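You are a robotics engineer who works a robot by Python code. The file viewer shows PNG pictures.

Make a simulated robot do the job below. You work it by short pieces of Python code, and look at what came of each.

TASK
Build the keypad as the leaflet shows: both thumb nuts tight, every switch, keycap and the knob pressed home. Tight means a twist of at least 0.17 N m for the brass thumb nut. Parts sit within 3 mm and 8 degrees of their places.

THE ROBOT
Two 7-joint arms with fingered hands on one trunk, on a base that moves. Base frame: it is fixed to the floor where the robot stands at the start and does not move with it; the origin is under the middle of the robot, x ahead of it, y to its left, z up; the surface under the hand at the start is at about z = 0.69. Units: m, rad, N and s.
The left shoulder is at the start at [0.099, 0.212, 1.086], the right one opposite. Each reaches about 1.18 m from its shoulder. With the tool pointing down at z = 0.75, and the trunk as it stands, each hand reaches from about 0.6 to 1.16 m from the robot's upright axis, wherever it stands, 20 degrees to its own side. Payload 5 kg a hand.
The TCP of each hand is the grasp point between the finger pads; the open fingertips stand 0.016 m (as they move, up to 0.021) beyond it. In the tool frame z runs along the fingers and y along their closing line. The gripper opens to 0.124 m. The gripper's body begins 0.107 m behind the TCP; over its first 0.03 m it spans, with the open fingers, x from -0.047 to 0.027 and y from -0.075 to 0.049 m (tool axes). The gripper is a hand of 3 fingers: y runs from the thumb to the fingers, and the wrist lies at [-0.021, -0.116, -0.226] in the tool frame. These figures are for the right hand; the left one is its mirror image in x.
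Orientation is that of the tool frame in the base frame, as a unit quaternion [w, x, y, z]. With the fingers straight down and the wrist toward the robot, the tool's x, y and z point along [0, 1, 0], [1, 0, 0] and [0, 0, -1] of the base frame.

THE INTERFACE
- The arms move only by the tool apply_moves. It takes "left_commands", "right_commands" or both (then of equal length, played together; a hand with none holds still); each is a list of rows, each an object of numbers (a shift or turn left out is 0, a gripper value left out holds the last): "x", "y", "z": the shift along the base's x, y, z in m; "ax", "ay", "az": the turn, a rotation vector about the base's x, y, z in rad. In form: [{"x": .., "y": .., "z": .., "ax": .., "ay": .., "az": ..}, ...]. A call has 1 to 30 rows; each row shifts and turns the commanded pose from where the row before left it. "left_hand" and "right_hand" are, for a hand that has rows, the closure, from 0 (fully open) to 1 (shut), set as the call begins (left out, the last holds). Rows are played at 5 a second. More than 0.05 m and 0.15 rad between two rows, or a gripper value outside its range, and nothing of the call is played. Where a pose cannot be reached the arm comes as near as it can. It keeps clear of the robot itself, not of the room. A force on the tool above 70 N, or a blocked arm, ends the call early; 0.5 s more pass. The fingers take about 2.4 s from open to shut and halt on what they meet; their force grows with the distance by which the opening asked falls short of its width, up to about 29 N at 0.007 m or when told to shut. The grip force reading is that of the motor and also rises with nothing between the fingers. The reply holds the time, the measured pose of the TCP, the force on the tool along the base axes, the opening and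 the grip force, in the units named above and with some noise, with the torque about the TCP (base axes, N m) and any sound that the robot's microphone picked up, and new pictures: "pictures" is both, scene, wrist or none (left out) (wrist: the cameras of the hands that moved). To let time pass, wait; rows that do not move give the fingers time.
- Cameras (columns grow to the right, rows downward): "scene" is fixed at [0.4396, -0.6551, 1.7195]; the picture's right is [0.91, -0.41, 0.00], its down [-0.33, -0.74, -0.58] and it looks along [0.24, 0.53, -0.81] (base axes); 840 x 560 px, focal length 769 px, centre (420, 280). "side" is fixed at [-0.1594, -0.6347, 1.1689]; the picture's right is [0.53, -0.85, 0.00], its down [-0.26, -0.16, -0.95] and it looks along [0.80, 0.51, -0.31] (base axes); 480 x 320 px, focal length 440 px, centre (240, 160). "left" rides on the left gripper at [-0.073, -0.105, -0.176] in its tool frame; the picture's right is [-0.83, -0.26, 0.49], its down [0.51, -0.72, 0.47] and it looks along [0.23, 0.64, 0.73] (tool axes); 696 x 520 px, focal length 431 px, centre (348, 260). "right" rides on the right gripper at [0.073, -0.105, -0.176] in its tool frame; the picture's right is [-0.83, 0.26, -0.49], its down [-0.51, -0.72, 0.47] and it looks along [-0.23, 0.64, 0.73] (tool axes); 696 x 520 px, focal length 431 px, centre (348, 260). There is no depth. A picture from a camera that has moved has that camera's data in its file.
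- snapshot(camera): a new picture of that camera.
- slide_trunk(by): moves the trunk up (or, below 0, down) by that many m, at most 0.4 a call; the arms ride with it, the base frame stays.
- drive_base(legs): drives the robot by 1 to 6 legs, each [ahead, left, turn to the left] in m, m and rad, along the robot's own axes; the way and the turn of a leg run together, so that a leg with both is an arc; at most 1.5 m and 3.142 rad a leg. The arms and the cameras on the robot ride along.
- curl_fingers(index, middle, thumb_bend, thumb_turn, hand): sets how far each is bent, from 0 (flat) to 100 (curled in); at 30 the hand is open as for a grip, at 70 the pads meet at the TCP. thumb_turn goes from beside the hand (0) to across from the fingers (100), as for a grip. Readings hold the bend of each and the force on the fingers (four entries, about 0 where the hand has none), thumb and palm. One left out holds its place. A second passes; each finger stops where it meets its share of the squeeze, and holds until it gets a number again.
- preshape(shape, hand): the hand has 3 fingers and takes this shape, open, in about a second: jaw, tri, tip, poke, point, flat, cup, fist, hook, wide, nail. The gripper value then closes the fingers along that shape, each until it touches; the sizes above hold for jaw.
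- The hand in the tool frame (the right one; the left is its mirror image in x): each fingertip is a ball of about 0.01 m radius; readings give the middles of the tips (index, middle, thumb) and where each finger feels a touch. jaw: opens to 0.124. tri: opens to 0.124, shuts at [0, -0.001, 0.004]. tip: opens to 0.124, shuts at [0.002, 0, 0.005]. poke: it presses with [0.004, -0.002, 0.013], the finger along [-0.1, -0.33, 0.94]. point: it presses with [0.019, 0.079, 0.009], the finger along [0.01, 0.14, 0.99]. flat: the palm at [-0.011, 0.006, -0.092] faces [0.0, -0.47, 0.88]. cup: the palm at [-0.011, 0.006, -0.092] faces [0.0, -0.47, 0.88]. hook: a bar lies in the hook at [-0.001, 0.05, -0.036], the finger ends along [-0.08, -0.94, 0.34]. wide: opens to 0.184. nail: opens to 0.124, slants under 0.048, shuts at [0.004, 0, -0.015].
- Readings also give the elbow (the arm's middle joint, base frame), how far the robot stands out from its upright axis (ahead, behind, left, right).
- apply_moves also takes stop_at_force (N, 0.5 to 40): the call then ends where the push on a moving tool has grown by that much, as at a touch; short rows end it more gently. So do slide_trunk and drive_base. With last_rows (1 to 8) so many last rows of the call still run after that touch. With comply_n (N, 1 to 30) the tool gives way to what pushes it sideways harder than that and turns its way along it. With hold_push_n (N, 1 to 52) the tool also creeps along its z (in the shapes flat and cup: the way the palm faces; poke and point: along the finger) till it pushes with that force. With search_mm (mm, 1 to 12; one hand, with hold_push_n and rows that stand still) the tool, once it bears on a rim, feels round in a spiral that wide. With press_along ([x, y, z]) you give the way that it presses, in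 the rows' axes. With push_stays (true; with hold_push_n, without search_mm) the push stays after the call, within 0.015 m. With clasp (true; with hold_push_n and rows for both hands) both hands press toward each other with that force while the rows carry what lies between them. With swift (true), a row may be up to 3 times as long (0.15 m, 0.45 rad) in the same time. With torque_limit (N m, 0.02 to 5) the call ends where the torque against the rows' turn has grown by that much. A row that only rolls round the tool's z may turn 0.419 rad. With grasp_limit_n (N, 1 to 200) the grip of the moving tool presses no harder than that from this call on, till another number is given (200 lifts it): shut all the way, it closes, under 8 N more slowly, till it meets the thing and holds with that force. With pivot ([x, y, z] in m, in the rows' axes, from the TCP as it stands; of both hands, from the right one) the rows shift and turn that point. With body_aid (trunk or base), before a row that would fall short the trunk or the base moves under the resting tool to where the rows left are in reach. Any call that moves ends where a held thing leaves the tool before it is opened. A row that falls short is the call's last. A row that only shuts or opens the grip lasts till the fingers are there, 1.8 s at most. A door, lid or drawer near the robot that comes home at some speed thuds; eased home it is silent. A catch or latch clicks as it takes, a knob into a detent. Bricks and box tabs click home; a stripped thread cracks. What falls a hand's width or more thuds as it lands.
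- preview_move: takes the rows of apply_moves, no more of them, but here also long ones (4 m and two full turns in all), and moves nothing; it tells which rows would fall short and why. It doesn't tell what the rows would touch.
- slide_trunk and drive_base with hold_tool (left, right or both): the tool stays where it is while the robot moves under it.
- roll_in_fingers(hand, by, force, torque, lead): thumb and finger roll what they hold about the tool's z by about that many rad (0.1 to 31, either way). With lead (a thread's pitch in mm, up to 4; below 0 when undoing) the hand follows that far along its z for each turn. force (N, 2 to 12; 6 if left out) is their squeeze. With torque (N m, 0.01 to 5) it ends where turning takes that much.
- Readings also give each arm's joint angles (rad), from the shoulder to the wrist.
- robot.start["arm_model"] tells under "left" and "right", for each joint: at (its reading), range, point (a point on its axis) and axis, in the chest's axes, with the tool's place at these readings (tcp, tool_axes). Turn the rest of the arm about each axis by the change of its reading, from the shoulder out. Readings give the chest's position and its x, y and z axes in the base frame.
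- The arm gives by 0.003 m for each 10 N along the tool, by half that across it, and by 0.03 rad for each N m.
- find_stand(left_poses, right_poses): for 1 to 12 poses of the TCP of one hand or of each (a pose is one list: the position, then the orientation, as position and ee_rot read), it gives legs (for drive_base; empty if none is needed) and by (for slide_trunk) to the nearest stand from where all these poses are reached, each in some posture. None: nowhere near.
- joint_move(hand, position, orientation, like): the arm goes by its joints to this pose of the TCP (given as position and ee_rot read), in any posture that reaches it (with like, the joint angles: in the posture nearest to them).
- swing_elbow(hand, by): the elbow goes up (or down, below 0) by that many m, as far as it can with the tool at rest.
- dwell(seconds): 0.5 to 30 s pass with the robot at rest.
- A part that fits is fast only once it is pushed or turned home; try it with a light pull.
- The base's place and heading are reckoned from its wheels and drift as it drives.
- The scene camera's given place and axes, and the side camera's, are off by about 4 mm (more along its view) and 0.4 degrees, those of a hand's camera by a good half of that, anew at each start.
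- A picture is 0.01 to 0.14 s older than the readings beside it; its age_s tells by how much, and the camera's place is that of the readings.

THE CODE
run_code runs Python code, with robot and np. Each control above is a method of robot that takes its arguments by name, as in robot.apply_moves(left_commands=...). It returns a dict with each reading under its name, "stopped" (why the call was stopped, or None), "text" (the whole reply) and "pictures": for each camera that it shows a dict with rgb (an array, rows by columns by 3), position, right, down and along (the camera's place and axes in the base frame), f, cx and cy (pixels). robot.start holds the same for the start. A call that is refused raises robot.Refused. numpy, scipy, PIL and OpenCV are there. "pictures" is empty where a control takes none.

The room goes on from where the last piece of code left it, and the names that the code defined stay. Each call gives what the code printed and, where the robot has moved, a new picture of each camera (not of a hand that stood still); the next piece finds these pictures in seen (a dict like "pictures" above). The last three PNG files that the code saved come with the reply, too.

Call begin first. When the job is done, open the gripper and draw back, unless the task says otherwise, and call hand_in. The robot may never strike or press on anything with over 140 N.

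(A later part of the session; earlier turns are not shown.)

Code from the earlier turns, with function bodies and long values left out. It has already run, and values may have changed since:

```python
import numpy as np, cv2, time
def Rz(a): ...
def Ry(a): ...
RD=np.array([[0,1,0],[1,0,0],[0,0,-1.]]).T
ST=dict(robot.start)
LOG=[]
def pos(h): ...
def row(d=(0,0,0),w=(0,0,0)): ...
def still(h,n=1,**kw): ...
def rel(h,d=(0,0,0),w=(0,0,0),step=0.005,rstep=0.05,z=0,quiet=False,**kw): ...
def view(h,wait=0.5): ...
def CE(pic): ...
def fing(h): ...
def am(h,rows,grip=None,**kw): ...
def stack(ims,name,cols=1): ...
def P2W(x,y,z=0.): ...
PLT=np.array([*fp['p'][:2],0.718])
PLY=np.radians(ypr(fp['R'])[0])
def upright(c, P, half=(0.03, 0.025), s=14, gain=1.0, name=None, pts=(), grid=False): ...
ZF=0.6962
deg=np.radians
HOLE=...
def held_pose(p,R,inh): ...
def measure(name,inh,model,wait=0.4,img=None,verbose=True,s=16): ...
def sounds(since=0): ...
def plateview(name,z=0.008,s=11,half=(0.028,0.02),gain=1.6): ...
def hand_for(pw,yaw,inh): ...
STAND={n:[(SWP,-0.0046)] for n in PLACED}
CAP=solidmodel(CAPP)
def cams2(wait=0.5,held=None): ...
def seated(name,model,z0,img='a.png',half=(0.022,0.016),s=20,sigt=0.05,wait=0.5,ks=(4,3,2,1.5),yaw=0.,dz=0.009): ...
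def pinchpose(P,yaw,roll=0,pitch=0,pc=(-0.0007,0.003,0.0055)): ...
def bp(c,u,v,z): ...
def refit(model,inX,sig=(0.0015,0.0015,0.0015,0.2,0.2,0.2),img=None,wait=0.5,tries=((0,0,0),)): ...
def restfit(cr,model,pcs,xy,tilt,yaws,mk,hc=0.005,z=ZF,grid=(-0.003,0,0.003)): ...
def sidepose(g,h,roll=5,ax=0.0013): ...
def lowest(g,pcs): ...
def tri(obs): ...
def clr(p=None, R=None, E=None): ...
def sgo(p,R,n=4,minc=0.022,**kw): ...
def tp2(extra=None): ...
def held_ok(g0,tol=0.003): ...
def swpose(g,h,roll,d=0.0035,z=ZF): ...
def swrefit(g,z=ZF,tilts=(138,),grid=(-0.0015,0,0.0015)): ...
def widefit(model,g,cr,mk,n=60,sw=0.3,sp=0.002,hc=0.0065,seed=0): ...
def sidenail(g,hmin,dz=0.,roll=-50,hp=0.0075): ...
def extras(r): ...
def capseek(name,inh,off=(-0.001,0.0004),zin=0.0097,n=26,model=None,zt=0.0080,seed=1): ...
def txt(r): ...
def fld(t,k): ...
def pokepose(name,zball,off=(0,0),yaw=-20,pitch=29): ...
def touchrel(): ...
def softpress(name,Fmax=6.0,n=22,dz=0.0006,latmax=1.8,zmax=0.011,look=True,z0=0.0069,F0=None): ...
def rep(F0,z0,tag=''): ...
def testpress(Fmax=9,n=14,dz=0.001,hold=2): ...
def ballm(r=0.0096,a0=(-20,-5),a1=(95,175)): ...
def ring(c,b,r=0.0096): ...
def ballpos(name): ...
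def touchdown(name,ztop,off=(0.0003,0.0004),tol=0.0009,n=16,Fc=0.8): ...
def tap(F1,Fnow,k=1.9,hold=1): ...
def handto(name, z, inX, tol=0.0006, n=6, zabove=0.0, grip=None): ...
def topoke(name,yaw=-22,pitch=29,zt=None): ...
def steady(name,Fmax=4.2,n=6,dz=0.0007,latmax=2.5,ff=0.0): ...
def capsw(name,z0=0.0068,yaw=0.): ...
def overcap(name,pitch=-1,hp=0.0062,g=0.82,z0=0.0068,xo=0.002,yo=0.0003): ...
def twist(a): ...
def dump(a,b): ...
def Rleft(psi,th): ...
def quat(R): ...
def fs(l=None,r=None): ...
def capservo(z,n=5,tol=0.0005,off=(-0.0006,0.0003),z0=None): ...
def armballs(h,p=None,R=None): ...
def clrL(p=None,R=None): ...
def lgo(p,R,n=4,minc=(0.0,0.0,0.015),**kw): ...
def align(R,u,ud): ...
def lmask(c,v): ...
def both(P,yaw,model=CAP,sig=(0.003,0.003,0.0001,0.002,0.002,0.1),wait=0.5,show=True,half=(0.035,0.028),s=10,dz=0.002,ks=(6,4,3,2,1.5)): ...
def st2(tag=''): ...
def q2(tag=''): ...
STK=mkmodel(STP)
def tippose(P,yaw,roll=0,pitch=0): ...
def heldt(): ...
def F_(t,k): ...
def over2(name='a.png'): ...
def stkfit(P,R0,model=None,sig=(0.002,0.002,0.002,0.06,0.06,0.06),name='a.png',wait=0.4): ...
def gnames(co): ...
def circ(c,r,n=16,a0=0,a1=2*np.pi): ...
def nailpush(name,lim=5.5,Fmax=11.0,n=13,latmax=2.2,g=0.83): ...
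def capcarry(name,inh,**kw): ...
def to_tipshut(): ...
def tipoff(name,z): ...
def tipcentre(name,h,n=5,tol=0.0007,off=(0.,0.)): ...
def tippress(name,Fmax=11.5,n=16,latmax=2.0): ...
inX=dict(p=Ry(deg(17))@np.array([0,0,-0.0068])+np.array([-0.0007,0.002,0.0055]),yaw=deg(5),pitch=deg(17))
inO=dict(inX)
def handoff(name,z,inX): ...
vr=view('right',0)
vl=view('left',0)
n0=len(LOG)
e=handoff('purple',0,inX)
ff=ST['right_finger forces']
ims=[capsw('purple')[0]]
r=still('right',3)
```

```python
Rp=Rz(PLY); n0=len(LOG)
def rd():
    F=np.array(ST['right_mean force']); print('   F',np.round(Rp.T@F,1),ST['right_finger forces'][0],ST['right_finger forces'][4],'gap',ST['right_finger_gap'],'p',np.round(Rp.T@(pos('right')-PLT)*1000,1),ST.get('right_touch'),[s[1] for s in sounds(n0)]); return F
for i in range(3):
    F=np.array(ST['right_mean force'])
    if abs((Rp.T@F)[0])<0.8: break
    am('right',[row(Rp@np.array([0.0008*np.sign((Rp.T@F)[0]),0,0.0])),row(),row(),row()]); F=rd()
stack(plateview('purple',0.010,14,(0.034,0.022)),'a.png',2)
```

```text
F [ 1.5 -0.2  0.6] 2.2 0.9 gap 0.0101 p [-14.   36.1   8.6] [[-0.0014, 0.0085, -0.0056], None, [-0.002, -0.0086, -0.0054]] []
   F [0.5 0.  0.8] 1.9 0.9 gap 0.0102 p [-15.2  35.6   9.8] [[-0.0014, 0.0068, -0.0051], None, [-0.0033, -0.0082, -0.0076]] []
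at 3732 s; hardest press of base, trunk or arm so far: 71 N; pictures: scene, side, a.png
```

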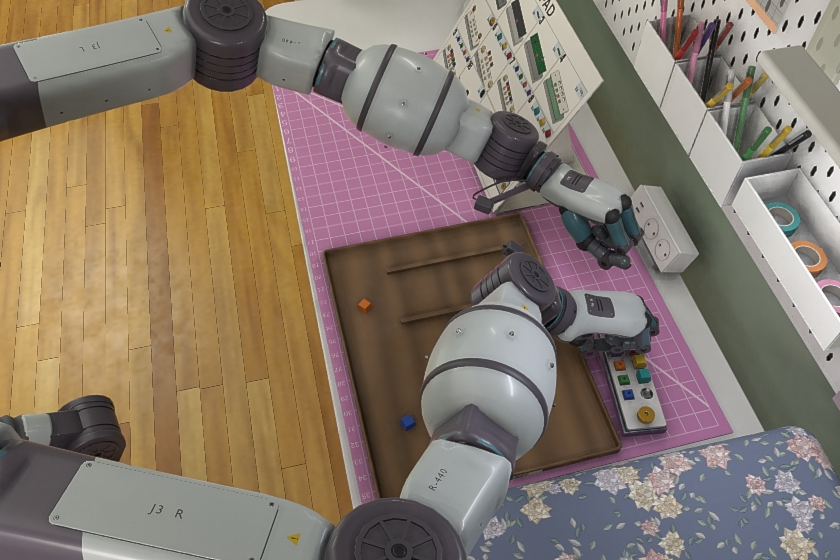

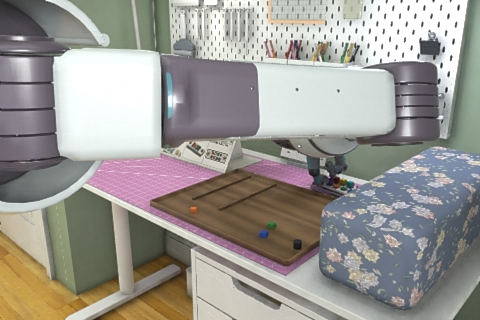

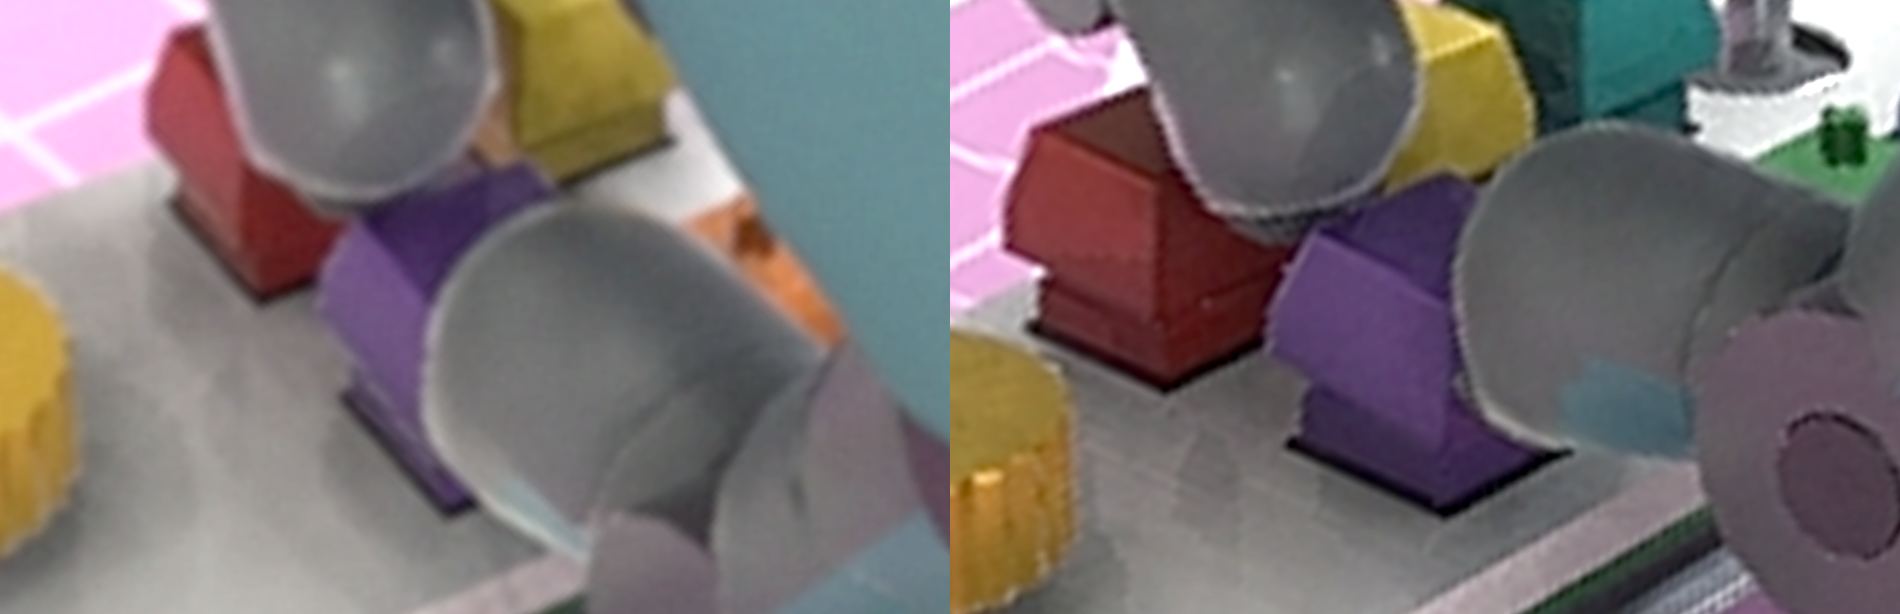

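```python
ims=[]
for i in range(3):
    F=np.array(ST['right_mean force'])
    am('right',[row((0,0,0.001)),row(),row(),row()]); F=rd()
    im,f=capsw('purple',0.0068+0.001*(i+1)); ims.append(im)
    if np.linalg.norm(F)>1.8: break
stack(ims,'a.png',3)
```

```text
F [ 0.3 -0.3  0.5] 1.6 1.1 gap 0.0098 p [-15.2  35.6  10.1] [[-0.0008, 0.0067, -0.0053], None, [-0.0033, -0.0078, -0.0066]] []
   cap [-0.28  0.39  7.66] [-4.7 -2.   1.9] 81 113 F [ 0.2 -0.1  0. ] Tz -0.04 gap 0.0097 1.5 1.2 hand z 8.8 yaw -5.3 plate [-0.3  0.3  8. ]
   F [-0.7  0.   0.1] 1.1 1.7 gap 0.0092 p [-13.3  35.1  12.1] [[-0.0012, 0.007, -0.0055], None, [0.0, -0.0089, -0.006]] []
   cap [-0.08  0.49  7.89] [ 1.1 -1.7 -1.1] 65 107 F [-1.5  0.1 -0.1] Tz -0.01 gap 0.0085 0.0 1.7 hand z 10.2 yaw -5.3 plate [-0.3  0.3  8.1]
   F [-1.5  0.1 -0.1] 0.0 1.5 gap 0.0055 p [-13.5  36.   12.4] [None, None, [-0.0012, -0.007, -0.006]] []
   cap [-0.06  0.41  8.25] [ 1.4  2.6 -1.1] 80 98 F [-1.2  0.3  0.3] Tz 0.0 gap 0.005 0.1 1.5 hand z 10.9 yaw -5.3 plate [-0.3  0.3  6.6]
at 3737 s; hardest press of base, trunk or arm so far: 71 N; pictures: scene, right, side, a.png
```

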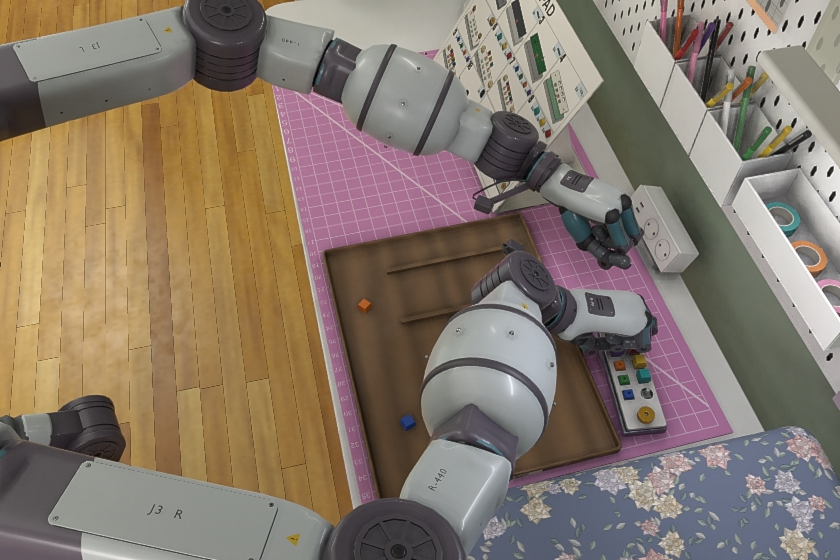

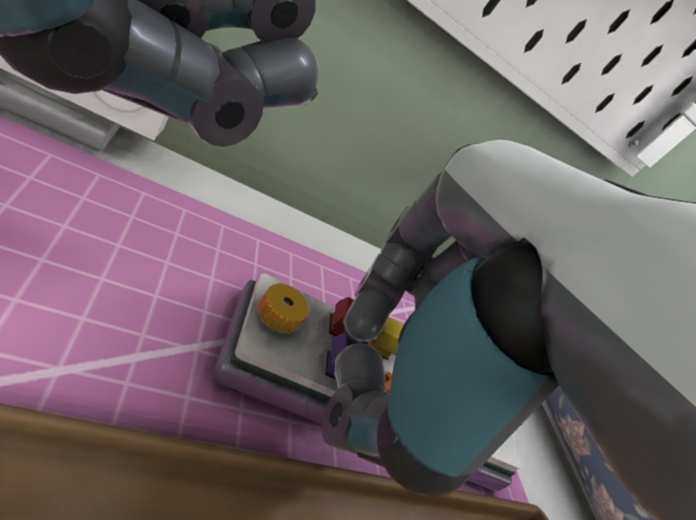

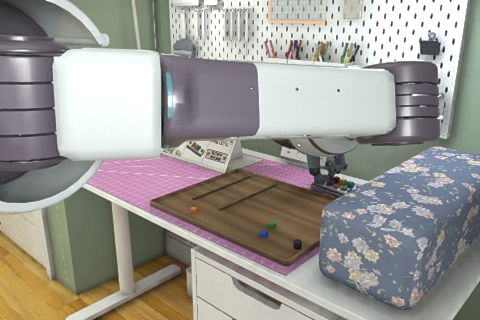

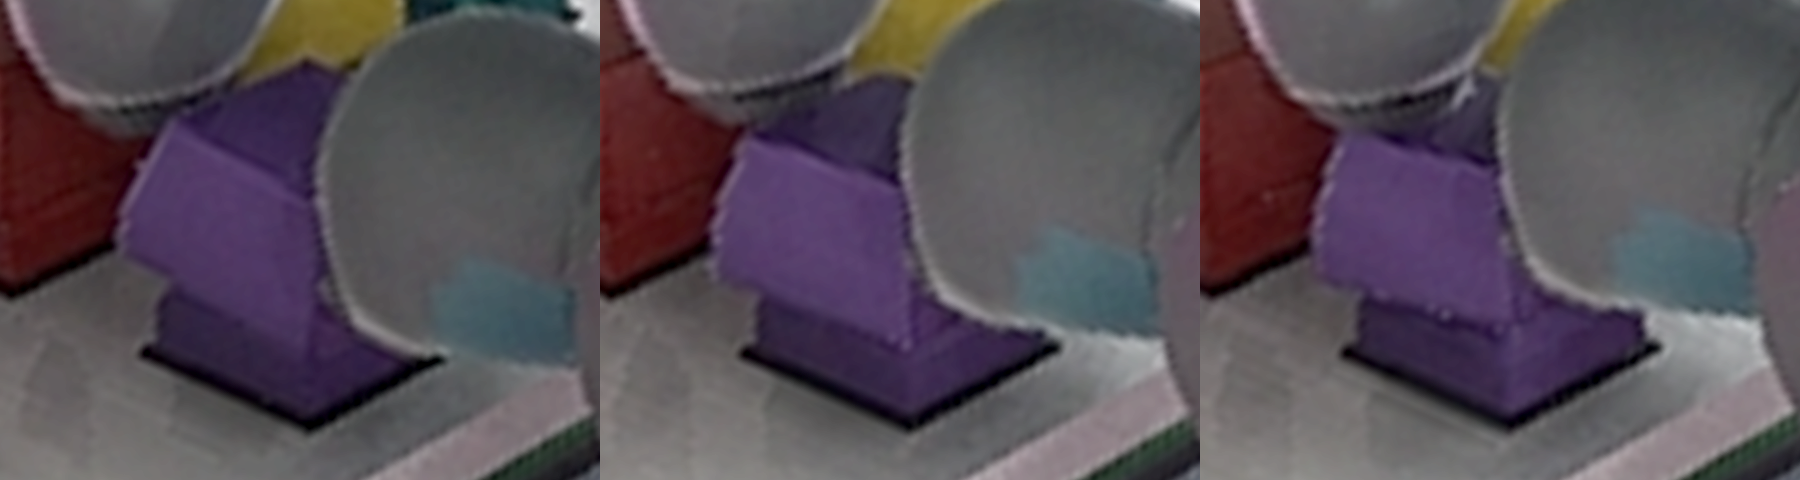

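```python
still('right',5,grip=0.87); rd()
rel('right',(0,0,0.008),step=0.002,quiet=True); rd()
im1,f=capsw('purple')
f2=seated('red',STK,-0.0046,img=None)
stack(plateview('purple',0.010,14,(0.034,0.022)),'a.png',2)
print(ST['right_fingertips'])
```

```text
F [-0.3 -0.   0.2] 0.0 0.0 gap 0.0158 p [-13.2  36.   12. ] [None, None, [0.0005, -0.0055, -0.0068]] []
   F [-0.3 -0.   0.2] 0.0 0.0 gap 0.0158 p [-14.3  36.   17.8] [None, None, [0.0005, -0.0055, -0.0068]] []
   cap [0.33 0.12 7.03] [ 1.6 -2.9  0.1] 97 124 F [ 0.2  0.2 -0. ] Tz -0.02 gap 0.0158 0.1 0.0 hand z 18.4 yaw -5.3 plate [-0.3  0.3  7. ]
  red sits at [-0.49 -0.41 -4.54] [-2.9  0.3 -1.4] inl 217 347 plate [136, 215] [-0.3  0.4]
[[0.0052, 0.018, -0.0152], [-0.0132, -0.0037, -0.0563], [0.0029, -0.019, -0.0161]]
at 3741 s; hardest press of base, trunk or arm so far: 71 N; pictures: scene, right, side, a.png
```

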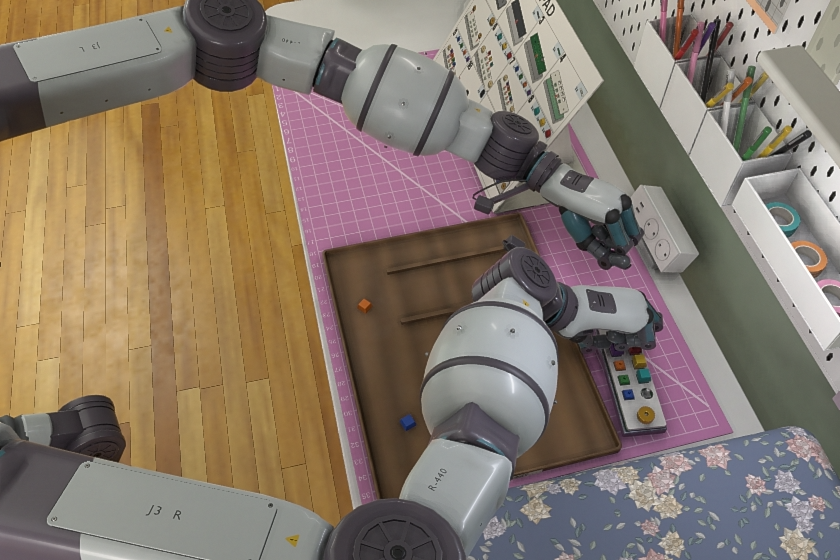

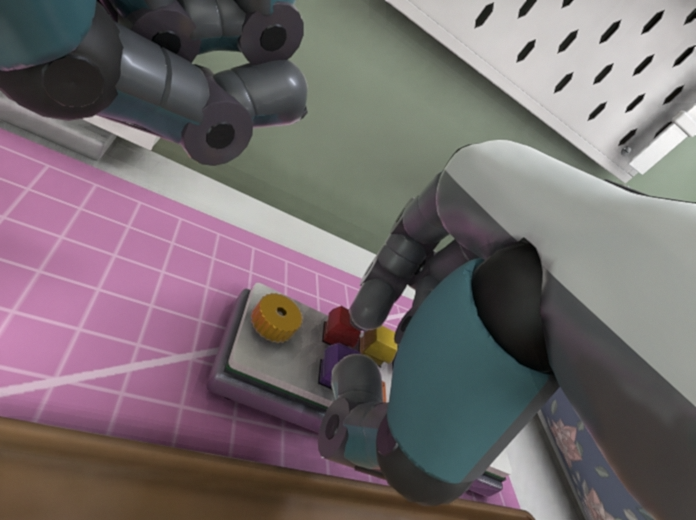

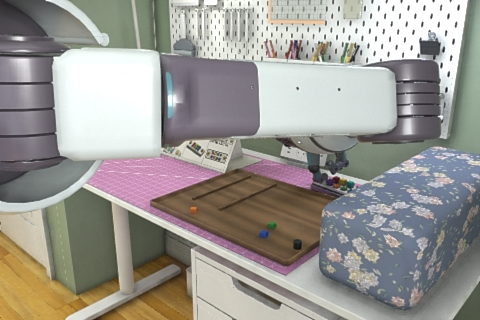

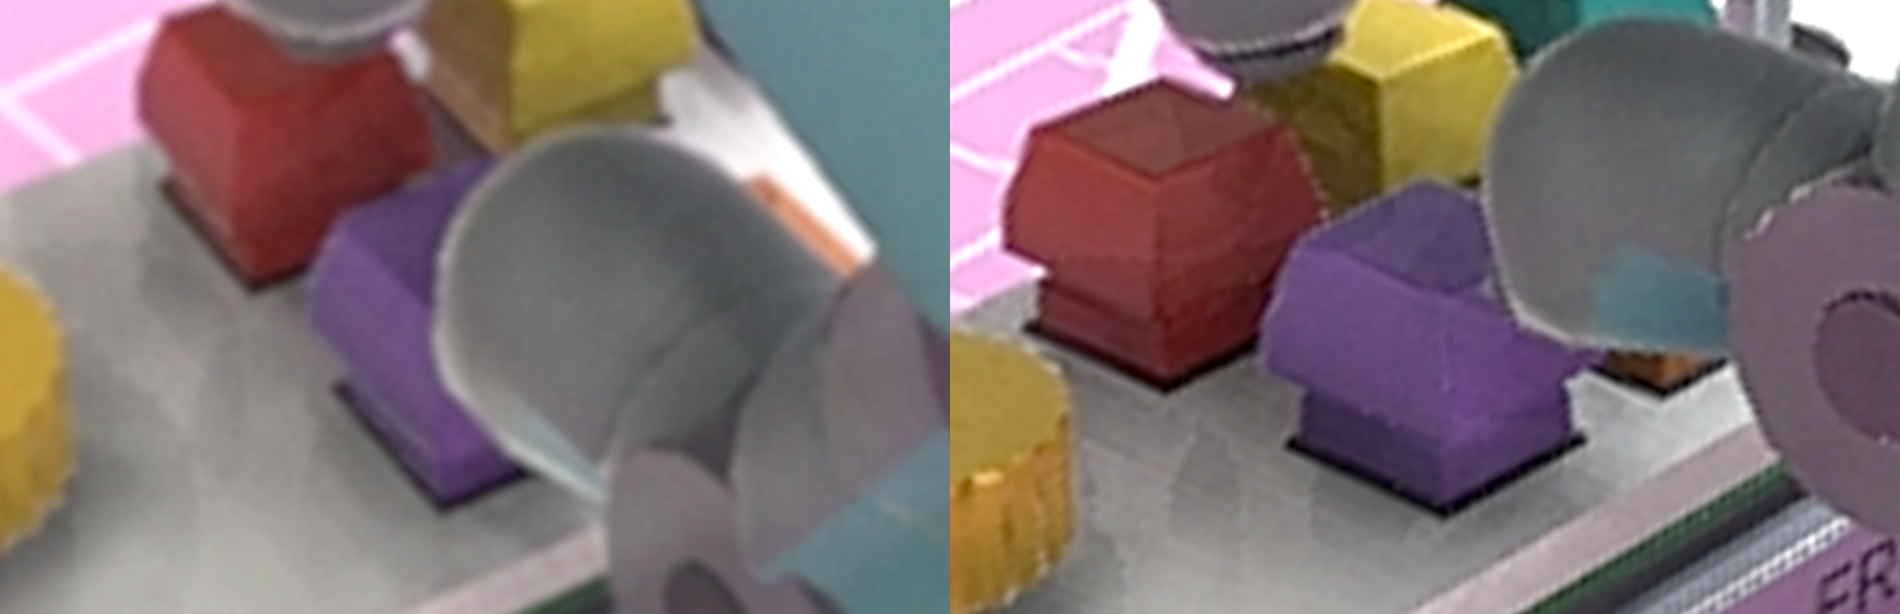

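```python
print(inX,inO)
print(np.round(handoff('purple',0.0068,inX)*1000,1),np.round(handoff('purple',0.0068,inO)*1000,1))
```

```text
{'p': array([-0.0027,  0.002 , -0.001 ]), 'yaw': np.float64(0.08726646259971647), 'pitch': np.float64(0.29670597283903605)} {'p': array([-0.0012,  0.002 , -0.001 ]), 'yaw': np.float64(0.08726646259971647), 'pitch': np.float64(0.29670597283903605)}
[0.1 1.  9.8] [ 1.5  0.8 10.2]
at 3742 s; hardest press of base, trunk or arm so far: 71 N; pictures: scene, side
```

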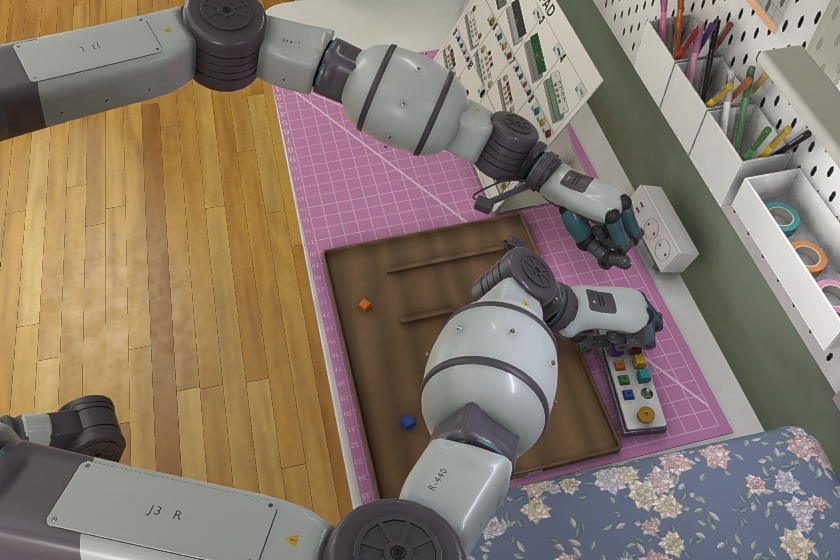

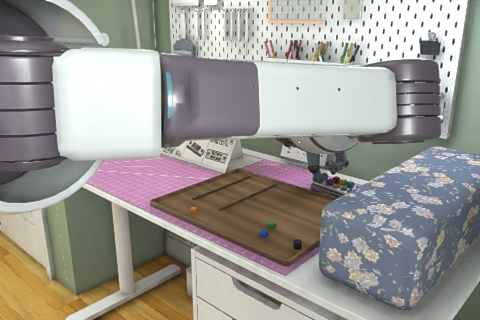

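```python
inM=dict(inX); inM['p']=np.array([-0.0020,0.002,-0.001])
ok=handto('purple',0.0100,inM,n=3) and handto('purple',0.0068,inM,n=3) and handto('purple',0.0048,inM,n=4)
print(ok); still('right',3); rd()
stack(plateview('purple',0.010,14,(0.034,0.022)),'a.png',2)
```

```text
hand off [0.7 0.9 6.8] F [ 0.  -0.2 -0. ] 0.0 0.0
   hand off [ 0.6 -0.5  1.3] F [-0.3  0.3 -0.1] 0.1 0.1
   hand off [ 0.6 -0.5  0.4] F [-0.2  0.3  0.3] 0.1 0.0
   hand off [-0.3  0.7  3.6] F [-0.1 -0.4 -0.2] 0.0 0.0
   hand off [-1.2  0.7  1. ] F [-0.   0.1  0.2] 0.0 0.0
   hand off [0.2 0.2 0. ] F [-0.1 -0.  -0.4] 0.0 0.0
   hand off [0.2 0.2 2.1] F [ 0.2  0.  -0. ] 0.0 0.0
   hand off [0.2 0.2 1.1] F [0.1 0.1 0.5] 0.1 0.1
   hand off [ 0.2 -0.8 -0.1] F [ 0.  -0.1 -0. ] 0.0 0.1
   hand off [ 0.2 -0.9 -0.1] F [-0.1 -0.2  0.2] 0.0 0.0
True
   F [ 0.2 -0.2 -0. ] 0.0 0.0 gap 0.0158 p [-14.6  35.6   7. ] [None, None, [0.0005, -0.0055, -0.0068]] []
at 3753 s; hardest press of base, trunk or arm so far: 71 N; pictures: scene, right, side, a.png
```

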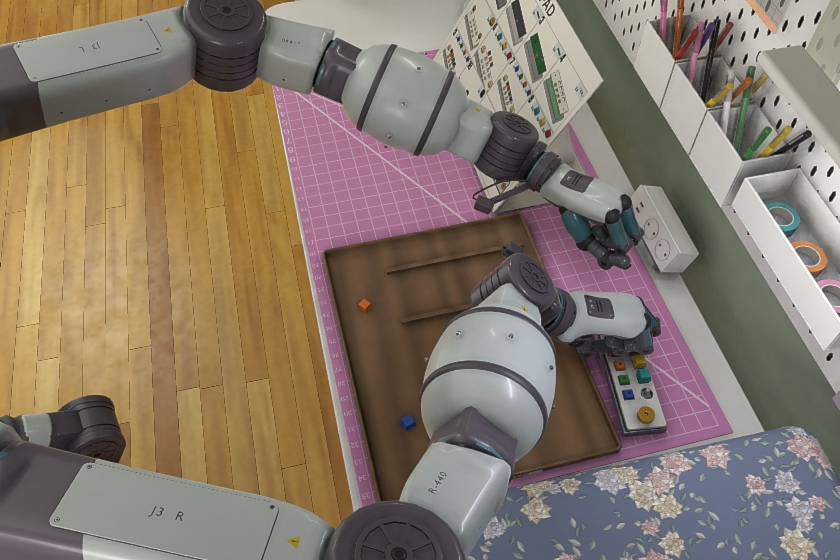

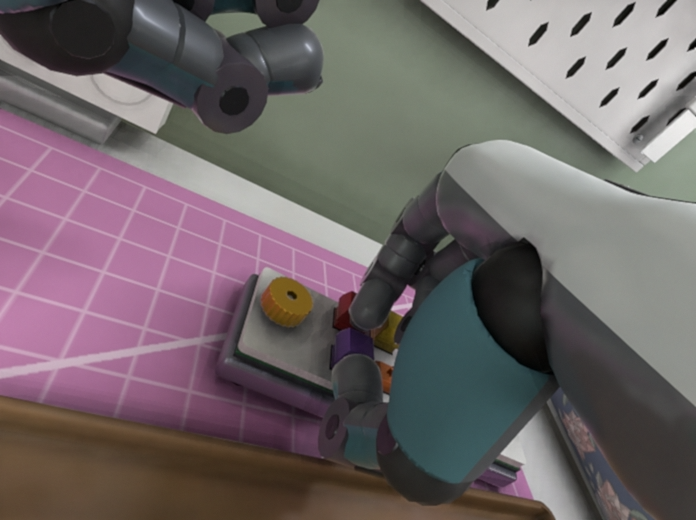

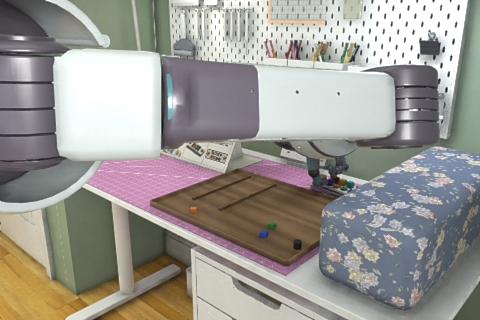

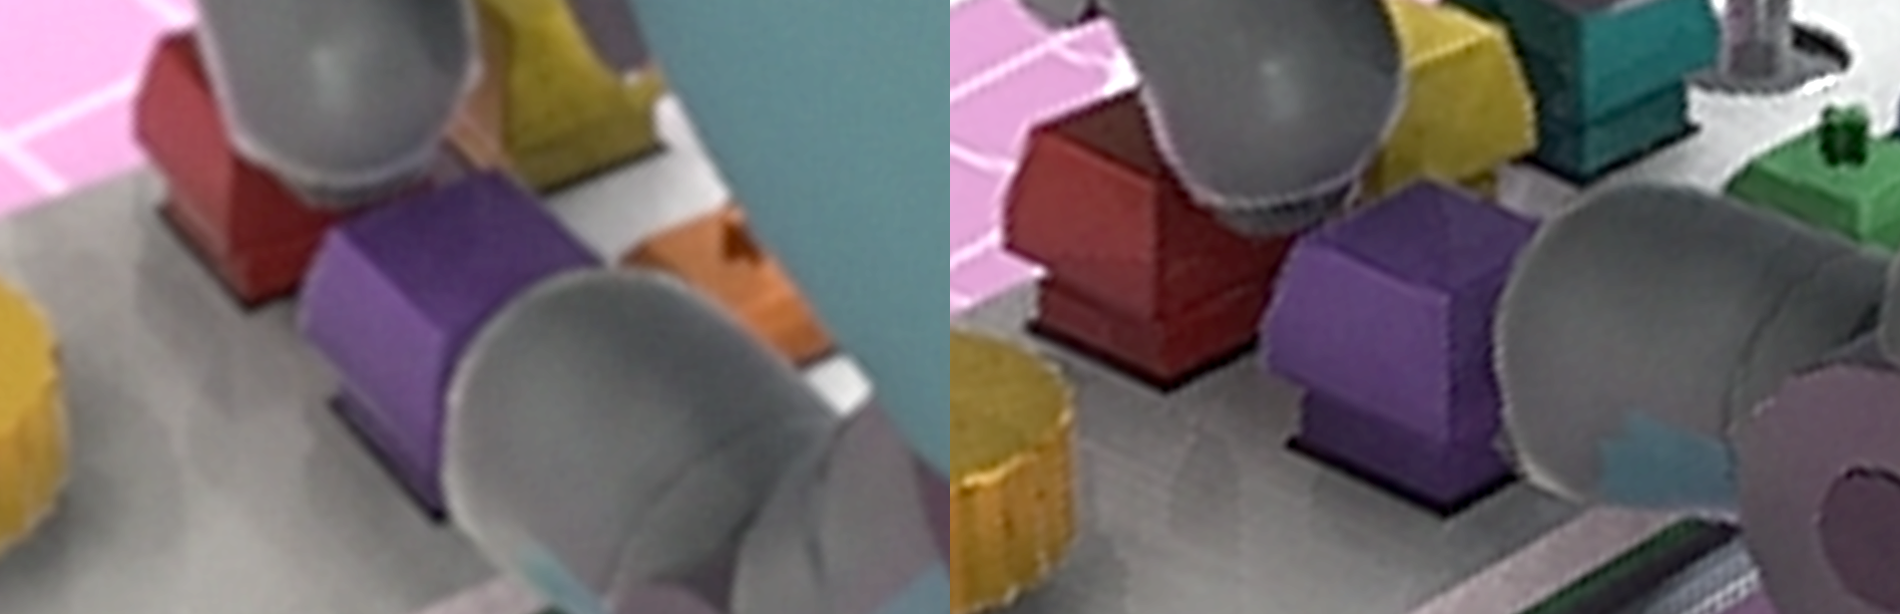

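```python
am('right',[row(Rp@np.array([0,0.0007,-0.001])),row(),row(),row()]); rd(); print(np.round(handoff('purple',0.0068,inX)*1000,1))
if max(ST['right_finger forces'])<0.5:
    still('right',8,grip=1.0,grasp_limit_n=2.5); still('right',3); rd()
    im,f=capsw('purple')
stack(plateview('purple',0.010,14,(0.034,0.022)),'a.png',2)
```

```text
F [ 0.3 -0.1 -0.1] 0.0 0.0 gap 0.0158 p [-13.6  37.2   6.4] [None, None, [0.0005, -0.0055, -0.0068]] []
[-0.3  1.2 -3.1]
   F [0.6 0.1 1.3] 2.1 1.3 gap 0.0116 p [-13.6  37.2   6.8] [[-0.0019, 0.008, -0.0057], None, [-0.003, -0.0085, -0.0058]] []
   cap [-0.42  0.27  7.  ] [-0.5  0.2  1.6] 92 112 F [ 0.3 -0.3  1.3] Tz 0.0 gap 0.0116 2.1 1.4 hand z 5.8 yaw -5.3 plate [-0.3  0.4  7.8]
at 3757 s; hardest press of base, trunk or arm so far: 71 N; pictures: scene, right, side, a.png
```

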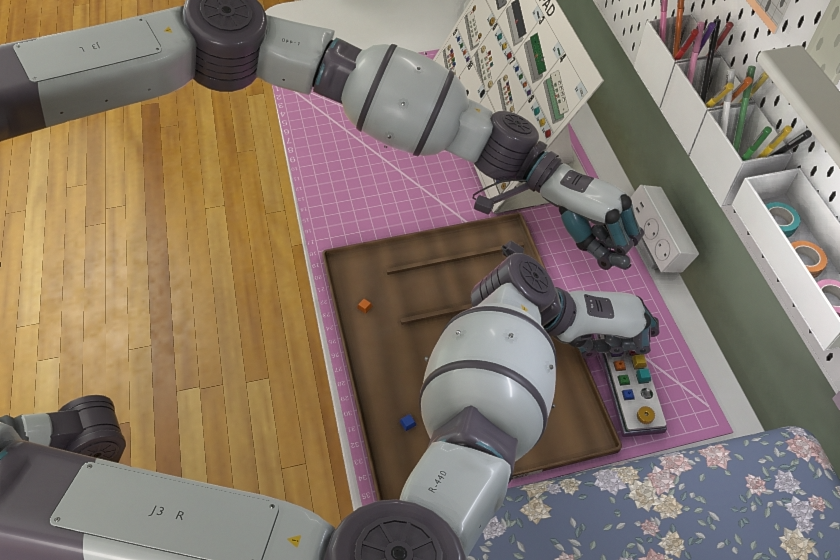

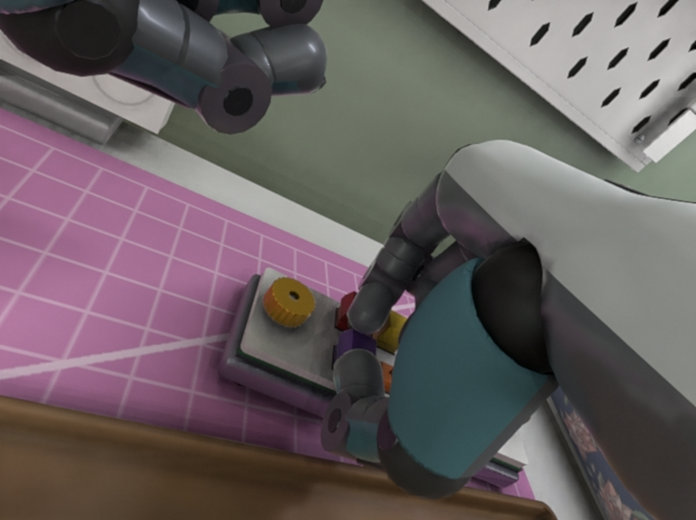

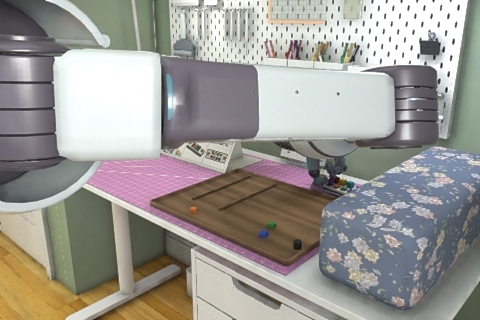

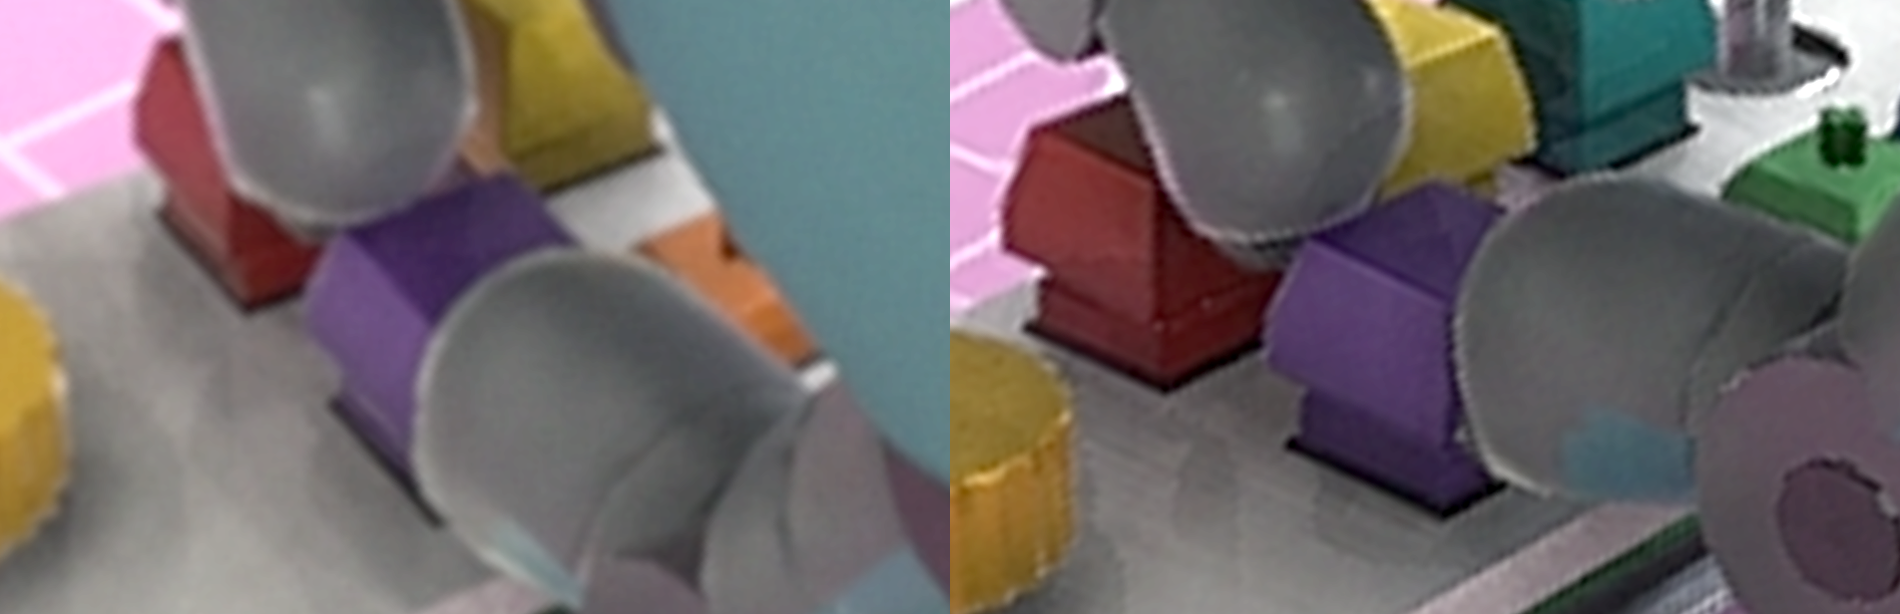

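```python
ims=[]; g0=ST['right_finger_gap']
for i in range(6):
    F=np.array(ST['right_mean force'])
    lat=np.clip(F[:2]*0.0004*(np.abs(F[:2])>0.7),-0.0006,0.0006)
    am('right',[row((*lat,0.001)),row(),row(),row()]); F=rd()
    im,f=capsw('purple',0.0068+0.001*i); ims.append(im)
    if np.linalg.norm(F)>1.8 or abs(ST['right_finger_gap']-g0)>0.002: break
stack(ims,'a.png',3)
```

```text
F [ 0.4 -0.3 -0.2] 2.1 2.0 gap 0.0109 p [-13.6  37.6   7.6] [[-0.0017, 0.0072, -0.0057], None, [-0.0027, -0.0088, -0.0059]] []
   cap [0.22 0.39 7.47] [-3.4 -2.5 -3.3] 97 112 F [-0.1 -0.5 -0.1] Tz -0.01 gap 0.011 2.0 2.1 hand z 6.9 yaw -5.3 plate [-0.3  0.3  8.5]
   F [-0.1 -0.5  0. ] 2.1 2.0 gap 0.011 p [-14.6  37.2   8.9] [[-0.0013, 0.0072, -0.0059], None, [-0.0024, -0.0091, -0.0058]] []
   cap [0.27 0.53 8.48] [-3.8 -3.1 -3.4] 100 114 F [-0.2 -0.3 -0.2] Tz 0.0 gap 0.011 2.1 2.0 hand z 7.8 yaw -5.3 plate [-0.3  0.3  7.8]
   F [ 0.2 -0.2 -0.2] 2.1 2.0 gap 0.011 p [-14.4  36.5  10. ] [[0.0004, 0.0083, -0.0057], None, [-0.0019, -0.0087, -0.0063]] []
   cap [0.2  0.68 9.51] [-2.3 -3.3 -2.9] 101 114 F [-0.1 -0.1  0.1] Tz -0.01 gap 0.011 2.2 2.1 hand z 8.8 yaw -5.3 plate [-0.3  0.3  8. ]
   F [-0.   0.   0.2] 2.1 1.9 gap 0.011 p [-14.4  36.4  10. ] [[-0.0006, 0.0077, -0.0054], None, [-0.002, -0.0085, -0.0058]] []
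   cap [0.21 0.59 9.53] [-3.3 -2.8 -3.3] 97 115 F [-0.1 -0.1  0.1] Tz -0.01 gap 0.011 2.1 2.0 hand z 8.9 yaw -5.3 plate [-0.3  0.3  7.9]
   F [0.3 0.2 0.6] 2.1 1.9 gap 0.011 p [-16.1  37.1  10.1] [[-0.0017, 0.0083, -0.0056], None, [-0.0022, -0.0094, -0.0057]] []
   cap [ 0.12  0.77 10.56] [-2.  -4.2 -2.6] 111 117 F [0.4 0.  0. ] Tz -0.03 gap 0.011 2.1 2.0 hand z 9.8 yaw -5.3 plate [-0.3  0.3  7.7]
   F [ 0.2 -0.   0.2] 2.1 2.0 gap 0.011 p [-16.   37.   10.2] [[-0.0009, 0.0081, -0.0059], None, [-0.0021, -0.0093, -0.0055]] []
   cap [ 0.07  0.78 10.6 ] [-1.6 -2.9 -2. ] 95 112 F [-0.1 -0.4  0.3] Tz 0.0 gap 0.011 2.2 2.0 hand z 9.7 yaw -5.3 plate [-0.3  0.3  7.8]
at 3766 s; hardest press of base, trunk or arm so far: 71 N; pictures: scene, right, side, a.png
```

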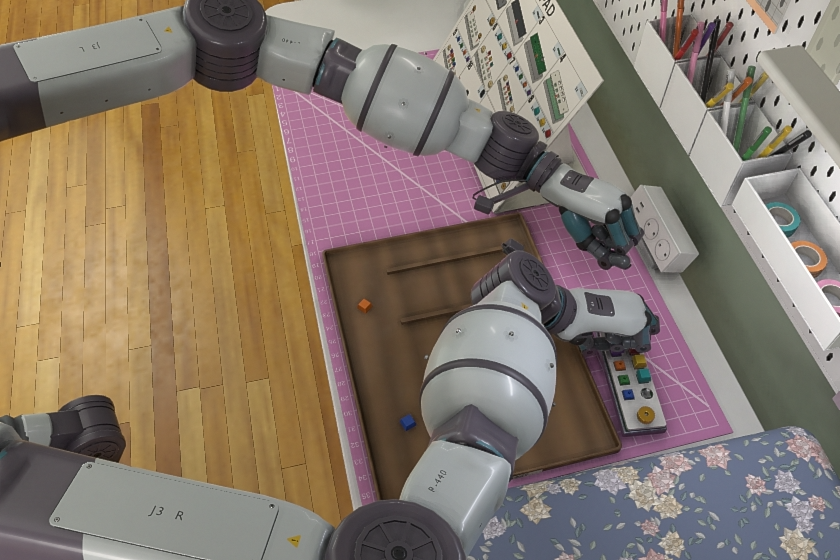

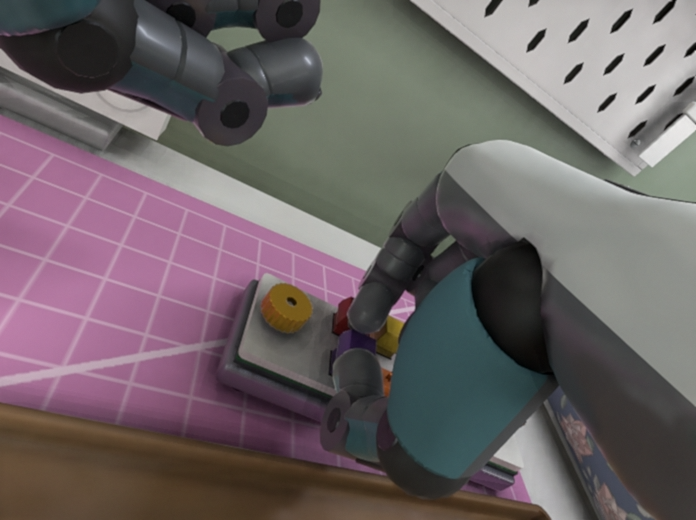

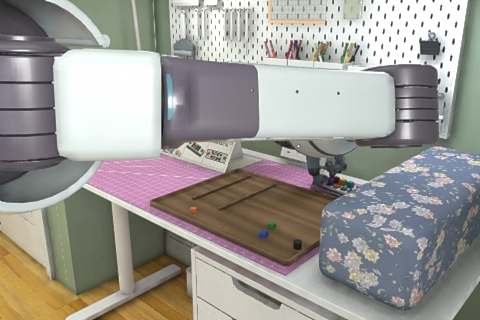

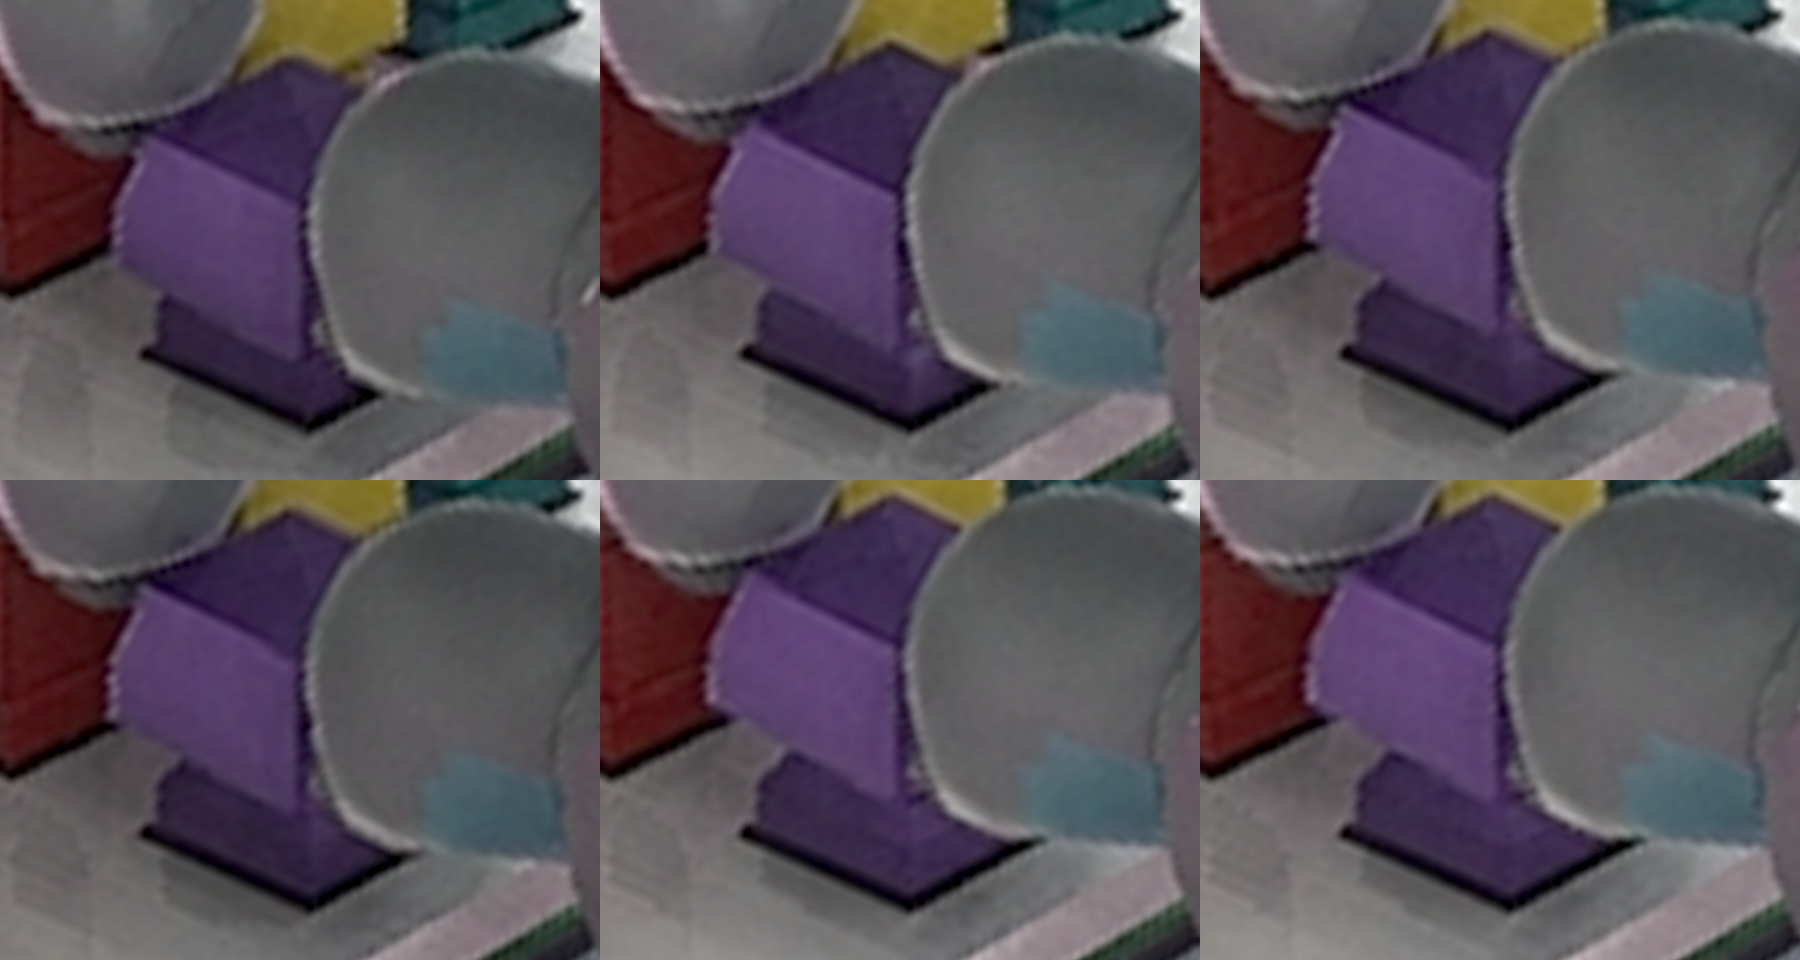

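```python
rel('right',(0,0,0.006),step=0.002,quiet=True); rd()
inP=dict(p=np.array([-0.0015,0.002,0.0012]),yaw=deg(3),pitch=deg(17)); inP['R']=(Rz(PLY-deg(5.3))@Ry(-deg(17))).T@Rz(PLY)
f=measure('purple',inP,CAP); Q=f['Rt']@RD.T; inP['p']=Q.T@(f['p']-f['pt']); inP['R']=Q.T@f['R']; print(np.round(inP['p']*1000,1))
rel('right',(0,0,0.028),step=0.004,quiet=True); print(held_ok(g0))
print(STAND['purple'][-1][1], len(STAND['purple']), len(STAND['red']))
p,R=hand_for([0.735,-0.12,ZF],deg(-12),inP)
r=sgo([p[0],p[1],0.76],R,3); print(held_ok(g0))
```

```text
F [-0.1 -0.4  0.3] 2.1 2.1 gap 0.011 p [-15.   37.6  16.8] [[-0.0002, 0.0082, -0.0068], None, [-0.0022, -0.0082, -0.0055]] []
  by hand [ 0.42  1.11 17.78] [0.  0.1 0.2] | seen [-0.02  0.2  18.  ] [-2.1 -3.6 -1.9] inl 106 112 plate inl [149, 247] F [-0.16, 0.21, 0.27]
[-1.8  1.   1.5]
   gap 0.011 2.1 2.0 held
True
-0.0046 1 2
  stage 1 gap to cover 0.086 table 0.175 bin 0.310 elbow [0.4687, -0.5175, 1.0588] 
  stage 2 gap to cover 0.090 table 0.174 bin 0.387 elbow [0.4693, -0.5181, 1.0615] 
  stage 3 gap to cover 0.092 table 0.172 bin 0.464 elbow [0.4718, -0.5172, 1.0551] 
   gap 0.011 2.1 1.9 held
True
at 3775 s; hardest press of base, trunk or arm so far: 71 N; pictures: scene, right, side
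```

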